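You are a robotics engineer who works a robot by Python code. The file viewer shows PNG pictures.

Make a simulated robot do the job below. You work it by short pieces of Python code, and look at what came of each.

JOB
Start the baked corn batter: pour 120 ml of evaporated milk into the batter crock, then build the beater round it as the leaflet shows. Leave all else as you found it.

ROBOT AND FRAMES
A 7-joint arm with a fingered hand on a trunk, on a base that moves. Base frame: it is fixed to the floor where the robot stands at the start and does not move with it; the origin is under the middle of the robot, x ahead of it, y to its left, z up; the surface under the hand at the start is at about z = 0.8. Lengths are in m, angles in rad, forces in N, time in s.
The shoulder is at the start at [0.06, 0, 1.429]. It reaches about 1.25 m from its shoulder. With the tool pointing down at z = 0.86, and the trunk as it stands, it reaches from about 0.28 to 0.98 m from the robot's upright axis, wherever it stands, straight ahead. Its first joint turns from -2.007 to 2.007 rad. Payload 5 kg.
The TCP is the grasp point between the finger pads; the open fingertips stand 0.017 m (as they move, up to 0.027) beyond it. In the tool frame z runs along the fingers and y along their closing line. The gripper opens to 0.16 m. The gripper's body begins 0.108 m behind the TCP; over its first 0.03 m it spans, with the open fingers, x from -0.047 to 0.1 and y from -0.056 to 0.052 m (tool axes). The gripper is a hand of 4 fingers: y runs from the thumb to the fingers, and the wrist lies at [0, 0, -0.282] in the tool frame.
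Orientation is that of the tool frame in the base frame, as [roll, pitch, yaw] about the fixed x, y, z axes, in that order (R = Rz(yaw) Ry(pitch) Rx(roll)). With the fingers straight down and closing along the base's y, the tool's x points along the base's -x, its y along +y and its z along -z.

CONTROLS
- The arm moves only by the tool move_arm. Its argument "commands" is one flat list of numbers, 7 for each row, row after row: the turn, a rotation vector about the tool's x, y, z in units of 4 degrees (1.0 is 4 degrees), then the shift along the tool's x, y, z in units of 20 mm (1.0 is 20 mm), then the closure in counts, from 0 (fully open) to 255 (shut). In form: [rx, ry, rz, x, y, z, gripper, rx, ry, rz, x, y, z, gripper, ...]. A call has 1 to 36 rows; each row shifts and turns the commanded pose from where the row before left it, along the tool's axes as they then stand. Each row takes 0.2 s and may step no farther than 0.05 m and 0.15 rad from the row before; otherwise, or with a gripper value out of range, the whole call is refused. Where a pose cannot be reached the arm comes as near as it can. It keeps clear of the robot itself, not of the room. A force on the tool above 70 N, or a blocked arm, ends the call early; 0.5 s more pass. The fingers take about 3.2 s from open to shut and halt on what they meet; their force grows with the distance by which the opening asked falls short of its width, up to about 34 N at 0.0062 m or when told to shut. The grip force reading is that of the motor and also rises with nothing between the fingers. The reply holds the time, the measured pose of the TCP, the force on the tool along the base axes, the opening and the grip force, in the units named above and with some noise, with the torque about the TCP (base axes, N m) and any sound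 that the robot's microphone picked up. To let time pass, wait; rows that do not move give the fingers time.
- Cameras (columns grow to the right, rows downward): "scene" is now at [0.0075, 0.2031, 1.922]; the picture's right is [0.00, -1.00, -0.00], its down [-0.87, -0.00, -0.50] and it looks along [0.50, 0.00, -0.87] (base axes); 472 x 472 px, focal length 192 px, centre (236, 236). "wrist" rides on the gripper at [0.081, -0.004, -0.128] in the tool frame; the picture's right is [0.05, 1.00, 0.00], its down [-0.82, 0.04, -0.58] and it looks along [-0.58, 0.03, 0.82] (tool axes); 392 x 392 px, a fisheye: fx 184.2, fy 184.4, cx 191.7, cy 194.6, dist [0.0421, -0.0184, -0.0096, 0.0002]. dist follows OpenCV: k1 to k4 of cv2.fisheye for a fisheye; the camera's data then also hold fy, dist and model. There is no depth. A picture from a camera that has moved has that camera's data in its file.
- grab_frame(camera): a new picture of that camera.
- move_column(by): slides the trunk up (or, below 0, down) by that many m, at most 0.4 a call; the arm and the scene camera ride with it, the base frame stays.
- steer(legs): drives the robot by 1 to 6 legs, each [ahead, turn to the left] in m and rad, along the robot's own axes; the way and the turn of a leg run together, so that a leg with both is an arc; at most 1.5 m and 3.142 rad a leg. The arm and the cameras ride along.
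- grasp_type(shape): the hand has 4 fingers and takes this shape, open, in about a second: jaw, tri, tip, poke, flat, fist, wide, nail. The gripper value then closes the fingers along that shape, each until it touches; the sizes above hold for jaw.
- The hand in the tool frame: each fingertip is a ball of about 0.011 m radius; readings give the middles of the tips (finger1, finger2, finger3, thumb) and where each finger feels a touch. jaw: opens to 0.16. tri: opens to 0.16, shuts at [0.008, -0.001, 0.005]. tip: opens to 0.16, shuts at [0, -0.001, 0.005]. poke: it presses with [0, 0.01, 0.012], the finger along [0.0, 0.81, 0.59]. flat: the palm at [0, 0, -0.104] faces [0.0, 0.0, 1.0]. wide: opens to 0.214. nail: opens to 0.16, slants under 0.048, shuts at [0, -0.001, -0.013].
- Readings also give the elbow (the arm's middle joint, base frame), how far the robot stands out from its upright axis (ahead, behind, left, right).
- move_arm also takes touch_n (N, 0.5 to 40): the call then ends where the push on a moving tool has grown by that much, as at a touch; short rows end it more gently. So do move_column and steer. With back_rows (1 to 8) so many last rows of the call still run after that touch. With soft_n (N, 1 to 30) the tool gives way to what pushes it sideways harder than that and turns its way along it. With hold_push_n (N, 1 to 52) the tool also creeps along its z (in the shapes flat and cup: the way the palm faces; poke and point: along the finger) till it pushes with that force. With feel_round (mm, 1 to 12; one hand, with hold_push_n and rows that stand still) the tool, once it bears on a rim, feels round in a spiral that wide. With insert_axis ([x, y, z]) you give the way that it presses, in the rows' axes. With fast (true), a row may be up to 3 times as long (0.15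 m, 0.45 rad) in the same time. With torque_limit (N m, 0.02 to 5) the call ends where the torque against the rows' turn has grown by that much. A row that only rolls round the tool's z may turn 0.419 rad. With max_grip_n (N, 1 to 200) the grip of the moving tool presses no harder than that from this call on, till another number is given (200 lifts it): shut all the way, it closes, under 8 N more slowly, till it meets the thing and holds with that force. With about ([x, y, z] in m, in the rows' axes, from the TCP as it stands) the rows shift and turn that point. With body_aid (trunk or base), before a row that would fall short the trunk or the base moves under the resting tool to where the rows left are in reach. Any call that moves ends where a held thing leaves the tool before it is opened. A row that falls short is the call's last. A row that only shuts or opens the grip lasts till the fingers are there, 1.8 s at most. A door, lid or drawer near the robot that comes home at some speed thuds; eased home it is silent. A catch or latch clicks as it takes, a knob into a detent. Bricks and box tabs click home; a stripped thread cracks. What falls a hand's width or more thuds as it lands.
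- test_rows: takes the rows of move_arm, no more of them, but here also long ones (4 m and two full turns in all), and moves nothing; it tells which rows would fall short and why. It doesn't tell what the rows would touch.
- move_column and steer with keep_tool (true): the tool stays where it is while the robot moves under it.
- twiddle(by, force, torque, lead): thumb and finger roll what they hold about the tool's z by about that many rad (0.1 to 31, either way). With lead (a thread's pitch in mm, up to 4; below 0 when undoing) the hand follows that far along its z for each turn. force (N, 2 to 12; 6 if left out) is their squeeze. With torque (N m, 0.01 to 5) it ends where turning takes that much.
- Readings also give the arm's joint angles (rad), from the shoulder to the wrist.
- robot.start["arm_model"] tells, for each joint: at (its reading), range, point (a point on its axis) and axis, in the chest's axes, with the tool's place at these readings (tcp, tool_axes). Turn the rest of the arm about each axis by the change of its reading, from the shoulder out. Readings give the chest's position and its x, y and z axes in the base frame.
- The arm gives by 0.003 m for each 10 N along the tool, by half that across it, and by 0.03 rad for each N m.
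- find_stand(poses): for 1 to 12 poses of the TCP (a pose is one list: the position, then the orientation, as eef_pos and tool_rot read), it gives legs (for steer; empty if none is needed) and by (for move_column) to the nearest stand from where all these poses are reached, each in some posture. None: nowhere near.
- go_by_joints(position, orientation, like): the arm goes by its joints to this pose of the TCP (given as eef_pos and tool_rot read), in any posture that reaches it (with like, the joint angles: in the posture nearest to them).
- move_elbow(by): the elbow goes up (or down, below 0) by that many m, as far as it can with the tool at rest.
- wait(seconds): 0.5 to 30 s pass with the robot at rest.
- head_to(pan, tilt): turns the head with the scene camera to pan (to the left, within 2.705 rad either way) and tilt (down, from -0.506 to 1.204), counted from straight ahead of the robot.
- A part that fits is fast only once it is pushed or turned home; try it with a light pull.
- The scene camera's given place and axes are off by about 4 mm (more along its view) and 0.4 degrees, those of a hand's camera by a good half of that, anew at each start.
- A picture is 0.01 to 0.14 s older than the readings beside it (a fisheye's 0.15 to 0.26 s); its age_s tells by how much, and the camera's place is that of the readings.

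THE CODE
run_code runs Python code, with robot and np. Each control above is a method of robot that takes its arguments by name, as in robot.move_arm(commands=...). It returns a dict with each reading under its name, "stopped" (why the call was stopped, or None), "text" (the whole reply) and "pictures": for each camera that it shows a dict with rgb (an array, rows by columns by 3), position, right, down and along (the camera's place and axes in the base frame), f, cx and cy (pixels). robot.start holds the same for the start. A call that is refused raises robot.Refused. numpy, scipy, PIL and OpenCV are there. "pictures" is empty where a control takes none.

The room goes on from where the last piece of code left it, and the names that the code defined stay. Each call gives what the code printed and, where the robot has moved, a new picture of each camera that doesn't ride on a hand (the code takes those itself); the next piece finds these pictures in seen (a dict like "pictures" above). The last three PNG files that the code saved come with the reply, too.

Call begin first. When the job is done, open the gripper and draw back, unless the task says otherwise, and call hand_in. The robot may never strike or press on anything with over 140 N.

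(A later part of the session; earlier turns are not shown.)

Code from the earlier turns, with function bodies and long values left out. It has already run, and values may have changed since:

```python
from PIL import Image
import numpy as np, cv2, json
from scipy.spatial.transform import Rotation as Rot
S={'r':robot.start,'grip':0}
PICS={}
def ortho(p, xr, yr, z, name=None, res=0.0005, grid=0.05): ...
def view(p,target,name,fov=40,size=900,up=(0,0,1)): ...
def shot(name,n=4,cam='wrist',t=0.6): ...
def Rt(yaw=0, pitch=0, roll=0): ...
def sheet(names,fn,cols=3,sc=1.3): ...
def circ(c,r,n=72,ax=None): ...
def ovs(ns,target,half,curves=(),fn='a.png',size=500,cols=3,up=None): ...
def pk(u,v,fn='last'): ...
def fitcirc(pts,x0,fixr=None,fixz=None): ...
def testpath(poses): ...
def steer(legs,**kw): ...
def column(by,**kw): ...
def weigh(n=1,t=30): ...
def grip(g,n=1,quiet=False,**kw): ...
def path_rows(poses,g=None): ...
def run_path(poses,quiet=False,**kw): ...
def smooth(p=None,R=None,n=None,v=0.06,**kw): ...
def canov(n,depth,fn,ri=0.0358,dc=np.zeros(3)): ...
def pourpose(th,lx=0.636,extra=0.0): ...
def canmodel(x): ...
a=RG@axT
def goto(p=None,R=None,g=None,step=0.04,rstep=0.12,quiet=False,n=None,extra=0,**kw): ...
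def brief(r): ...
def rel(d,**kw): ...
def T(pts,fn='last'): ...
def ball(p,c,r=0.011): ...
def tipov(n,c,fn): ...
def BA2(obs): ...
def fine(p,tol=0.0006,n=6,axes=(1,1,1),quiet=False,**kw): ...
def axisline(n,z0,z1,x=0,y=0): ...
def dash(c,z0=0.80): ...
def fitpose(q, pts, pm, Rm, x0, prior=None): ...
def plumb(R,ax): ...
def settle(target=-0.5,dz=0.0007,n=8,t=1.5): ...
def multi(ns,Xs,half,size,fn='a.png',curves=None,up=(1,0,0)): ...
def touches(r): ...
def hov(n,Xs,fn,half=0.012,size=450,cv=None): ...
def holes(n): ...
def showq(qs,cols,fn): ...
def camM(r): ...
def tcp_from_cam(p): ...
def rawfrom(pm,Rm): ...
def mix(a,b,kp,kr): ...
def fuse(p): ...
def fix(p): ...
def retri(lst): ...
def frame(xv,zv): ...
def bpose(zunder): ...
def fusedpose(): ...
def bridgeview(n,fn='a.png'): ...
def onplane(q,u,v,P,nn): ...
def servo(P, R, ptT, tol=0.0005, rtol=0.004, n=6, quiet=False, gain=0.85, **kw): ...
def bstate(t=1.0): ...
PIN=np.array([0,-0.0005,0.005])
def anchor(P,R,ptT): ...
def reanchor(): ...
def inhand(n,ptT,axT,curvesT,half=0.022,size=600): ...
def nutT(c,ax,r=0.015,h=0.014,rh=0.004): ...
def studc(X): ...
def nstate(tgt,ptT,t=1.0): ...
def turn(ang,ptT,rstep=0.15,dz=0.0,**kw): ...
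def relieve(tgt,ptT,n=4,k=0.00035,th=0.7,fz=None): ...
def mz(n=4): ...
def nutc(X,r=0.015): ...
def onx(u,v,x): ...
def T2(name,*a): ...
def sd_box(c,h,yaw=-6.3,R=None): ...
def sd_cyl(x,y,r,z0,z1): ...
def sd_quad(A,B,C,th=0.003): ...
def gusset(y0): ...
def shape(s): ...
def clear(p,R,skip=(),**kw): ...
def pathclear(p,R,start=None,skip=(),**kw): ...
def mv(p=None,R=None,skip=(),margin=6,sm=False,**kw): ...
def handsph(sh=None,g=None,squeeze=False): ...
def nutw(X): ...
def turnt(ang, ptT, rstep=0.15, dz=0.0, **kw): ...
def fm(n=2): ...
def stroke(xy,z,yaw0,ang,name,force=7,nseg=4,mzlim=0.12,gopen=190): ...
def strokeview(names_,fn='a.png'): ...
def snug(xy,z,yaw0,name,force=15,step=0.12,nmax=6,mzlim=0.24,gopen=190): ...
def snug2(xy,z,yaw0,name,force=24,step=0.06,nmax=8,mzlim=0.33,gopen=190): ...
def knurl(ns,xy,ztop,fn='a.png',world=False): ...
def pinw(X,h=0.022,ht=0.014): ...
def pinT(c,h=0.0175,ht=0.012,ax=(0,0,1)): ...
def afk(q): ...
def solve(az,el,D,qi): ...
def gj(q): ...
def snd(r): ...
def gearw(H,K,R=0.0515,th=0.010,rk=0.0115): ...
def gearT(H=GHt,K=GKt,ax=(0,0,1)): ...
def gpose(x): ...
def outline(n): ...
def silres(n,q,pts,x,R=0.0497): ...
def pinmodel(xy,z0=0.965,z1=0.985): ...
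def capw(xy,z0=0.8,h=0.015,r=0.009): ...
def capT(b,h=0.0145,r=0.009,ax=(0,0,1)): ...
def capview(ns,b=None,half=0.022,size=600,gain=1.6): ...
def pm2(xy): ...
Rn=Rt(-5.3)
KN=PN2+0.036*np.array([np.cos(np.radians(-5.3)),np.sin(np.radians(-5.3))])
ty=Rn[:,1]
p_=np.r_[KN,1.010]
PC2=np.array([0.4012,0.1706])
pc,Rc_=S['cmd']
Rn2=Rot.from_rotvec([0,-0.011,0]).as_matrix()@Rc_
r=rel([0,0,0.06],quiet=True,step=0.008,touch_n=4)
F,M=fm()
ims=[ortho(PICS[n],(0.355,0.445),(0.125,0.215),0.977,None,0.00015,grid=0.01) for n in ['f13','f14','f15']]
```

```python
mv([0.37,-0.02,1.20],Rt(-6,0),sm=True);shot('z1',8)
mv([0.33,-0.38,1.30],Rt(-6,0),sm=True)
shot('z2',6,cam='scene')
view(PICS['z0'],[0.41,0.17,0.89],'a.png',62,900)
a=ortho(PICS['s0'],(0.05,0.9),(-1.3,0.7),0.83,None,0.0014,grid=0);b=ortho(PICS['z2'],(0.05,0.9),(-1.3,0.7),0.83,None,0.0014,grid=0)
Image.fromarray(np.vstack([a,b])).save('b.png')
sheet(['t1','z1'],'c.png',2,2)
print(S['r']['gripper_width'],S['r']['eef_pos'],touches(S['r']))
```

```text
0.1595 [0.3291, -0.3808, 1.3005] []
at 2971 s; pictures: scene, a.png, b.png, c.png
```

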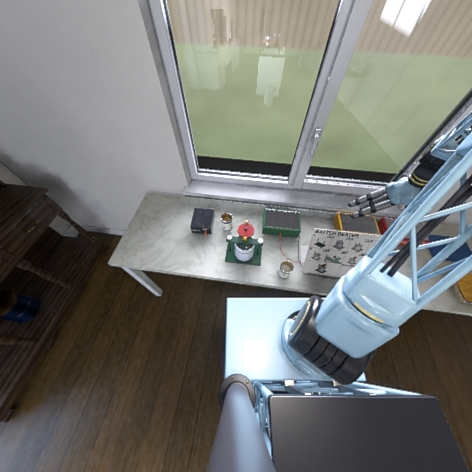

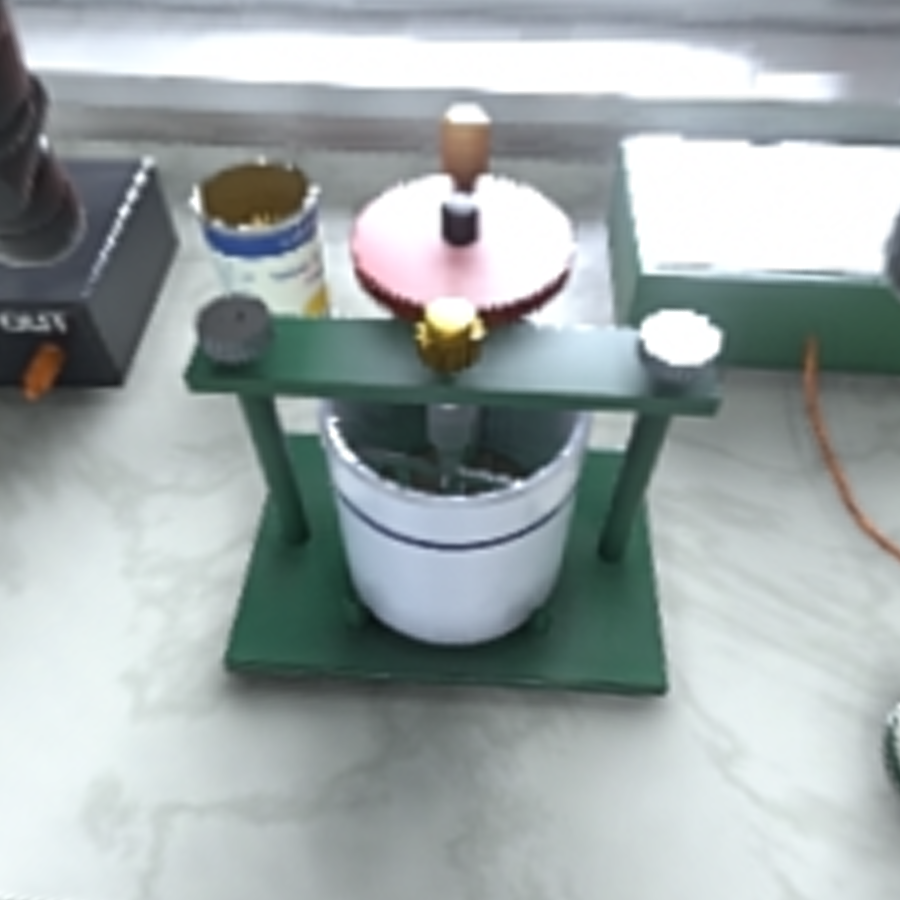

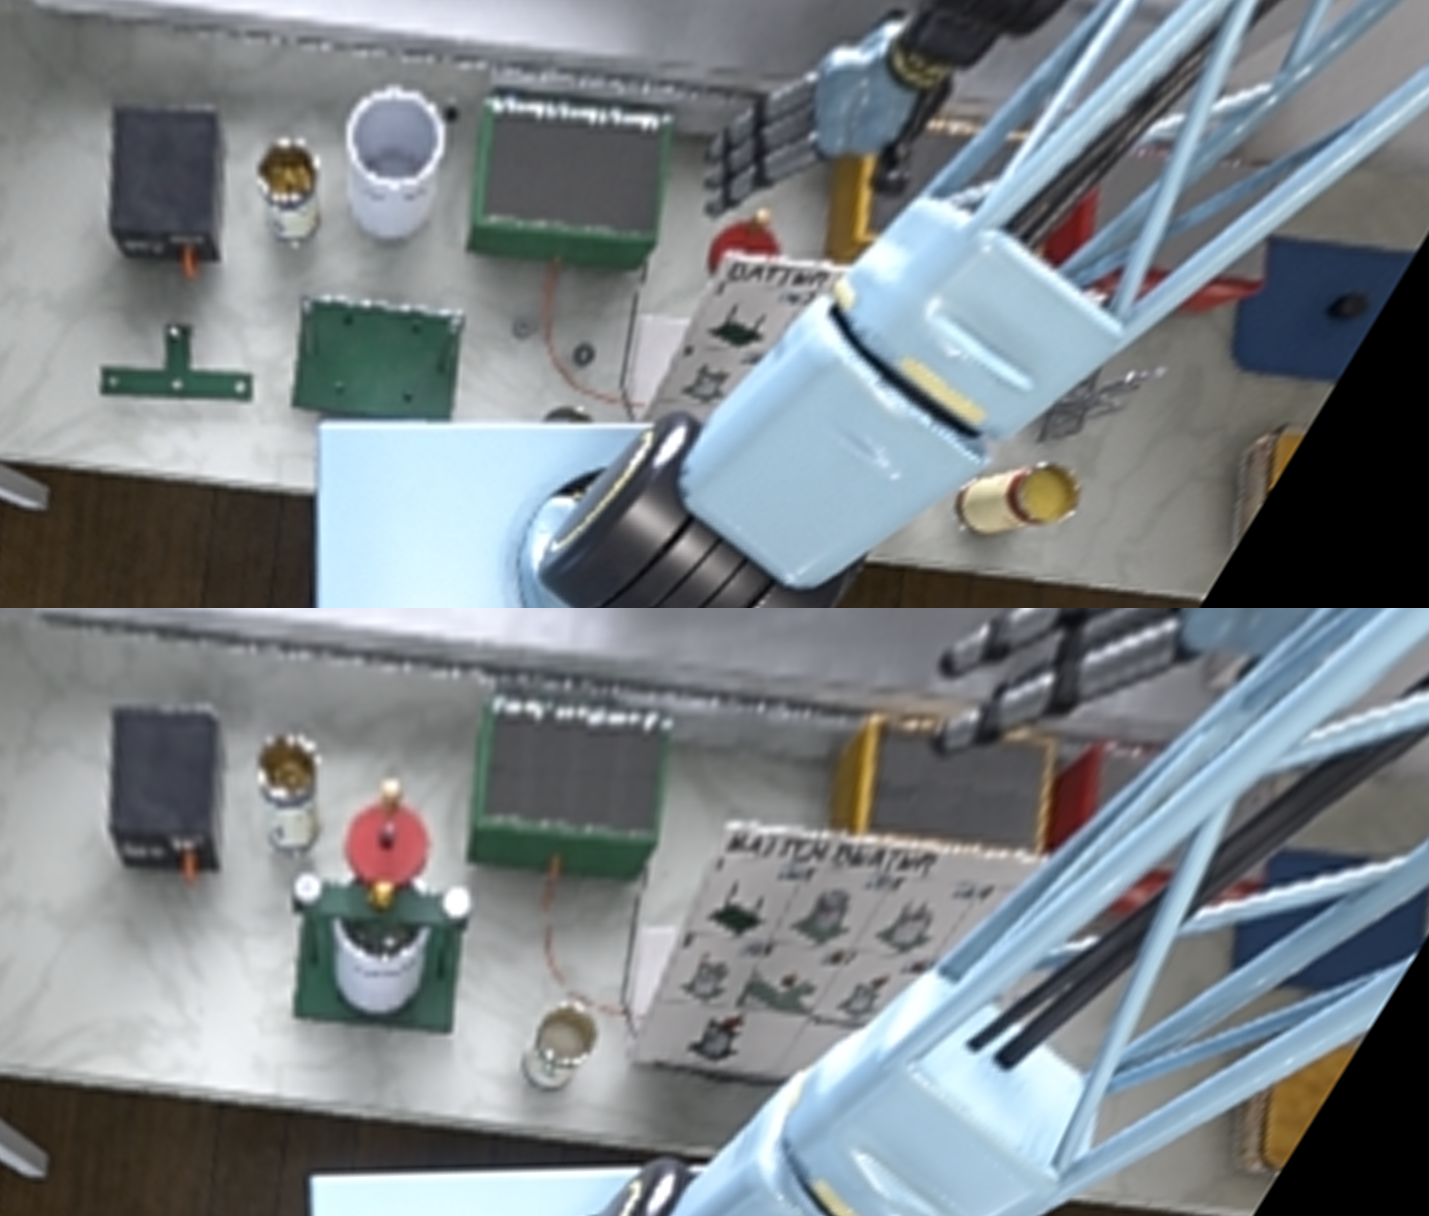

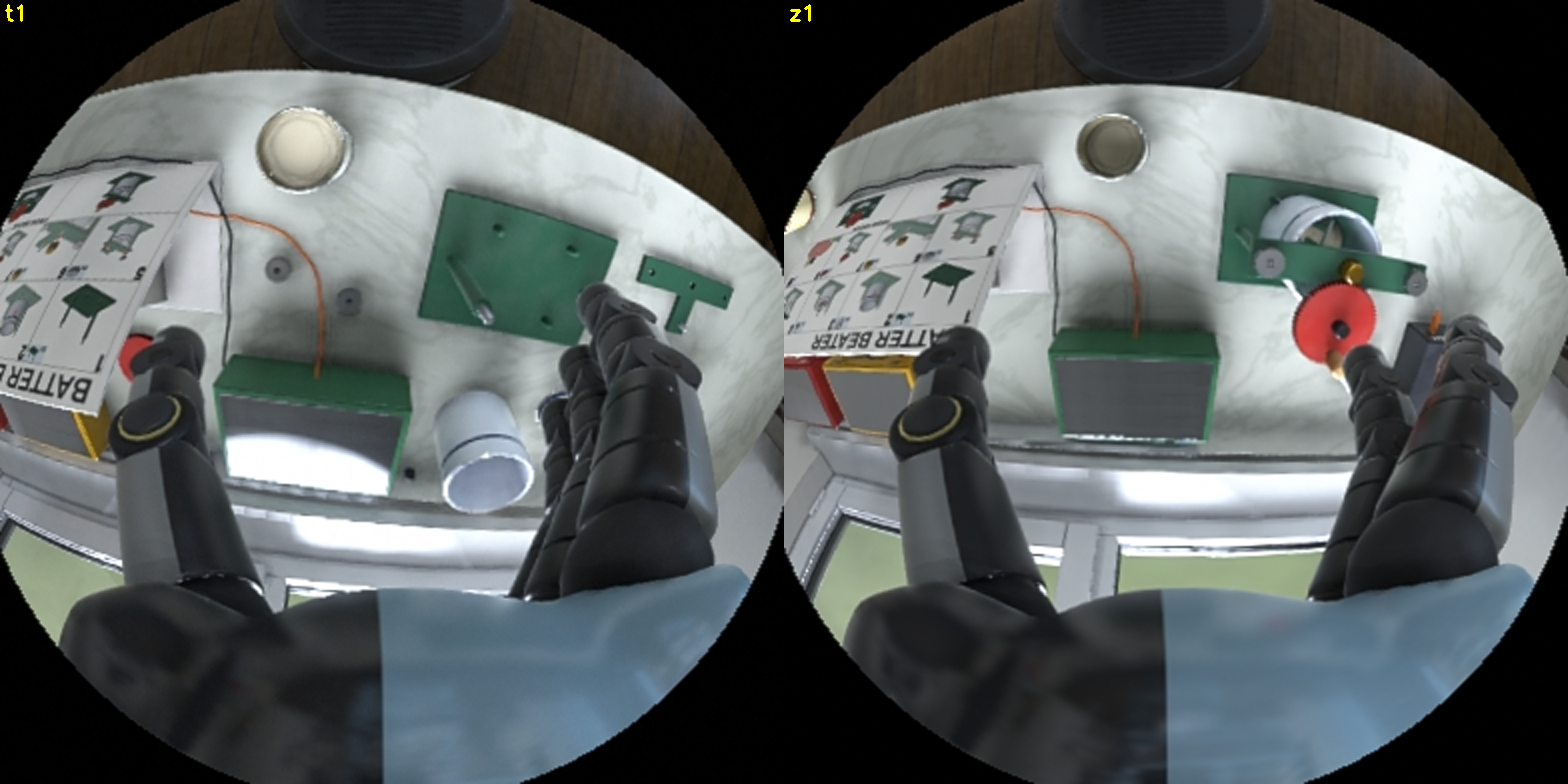

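Request:
hand_in()

```text
Handed in.
```

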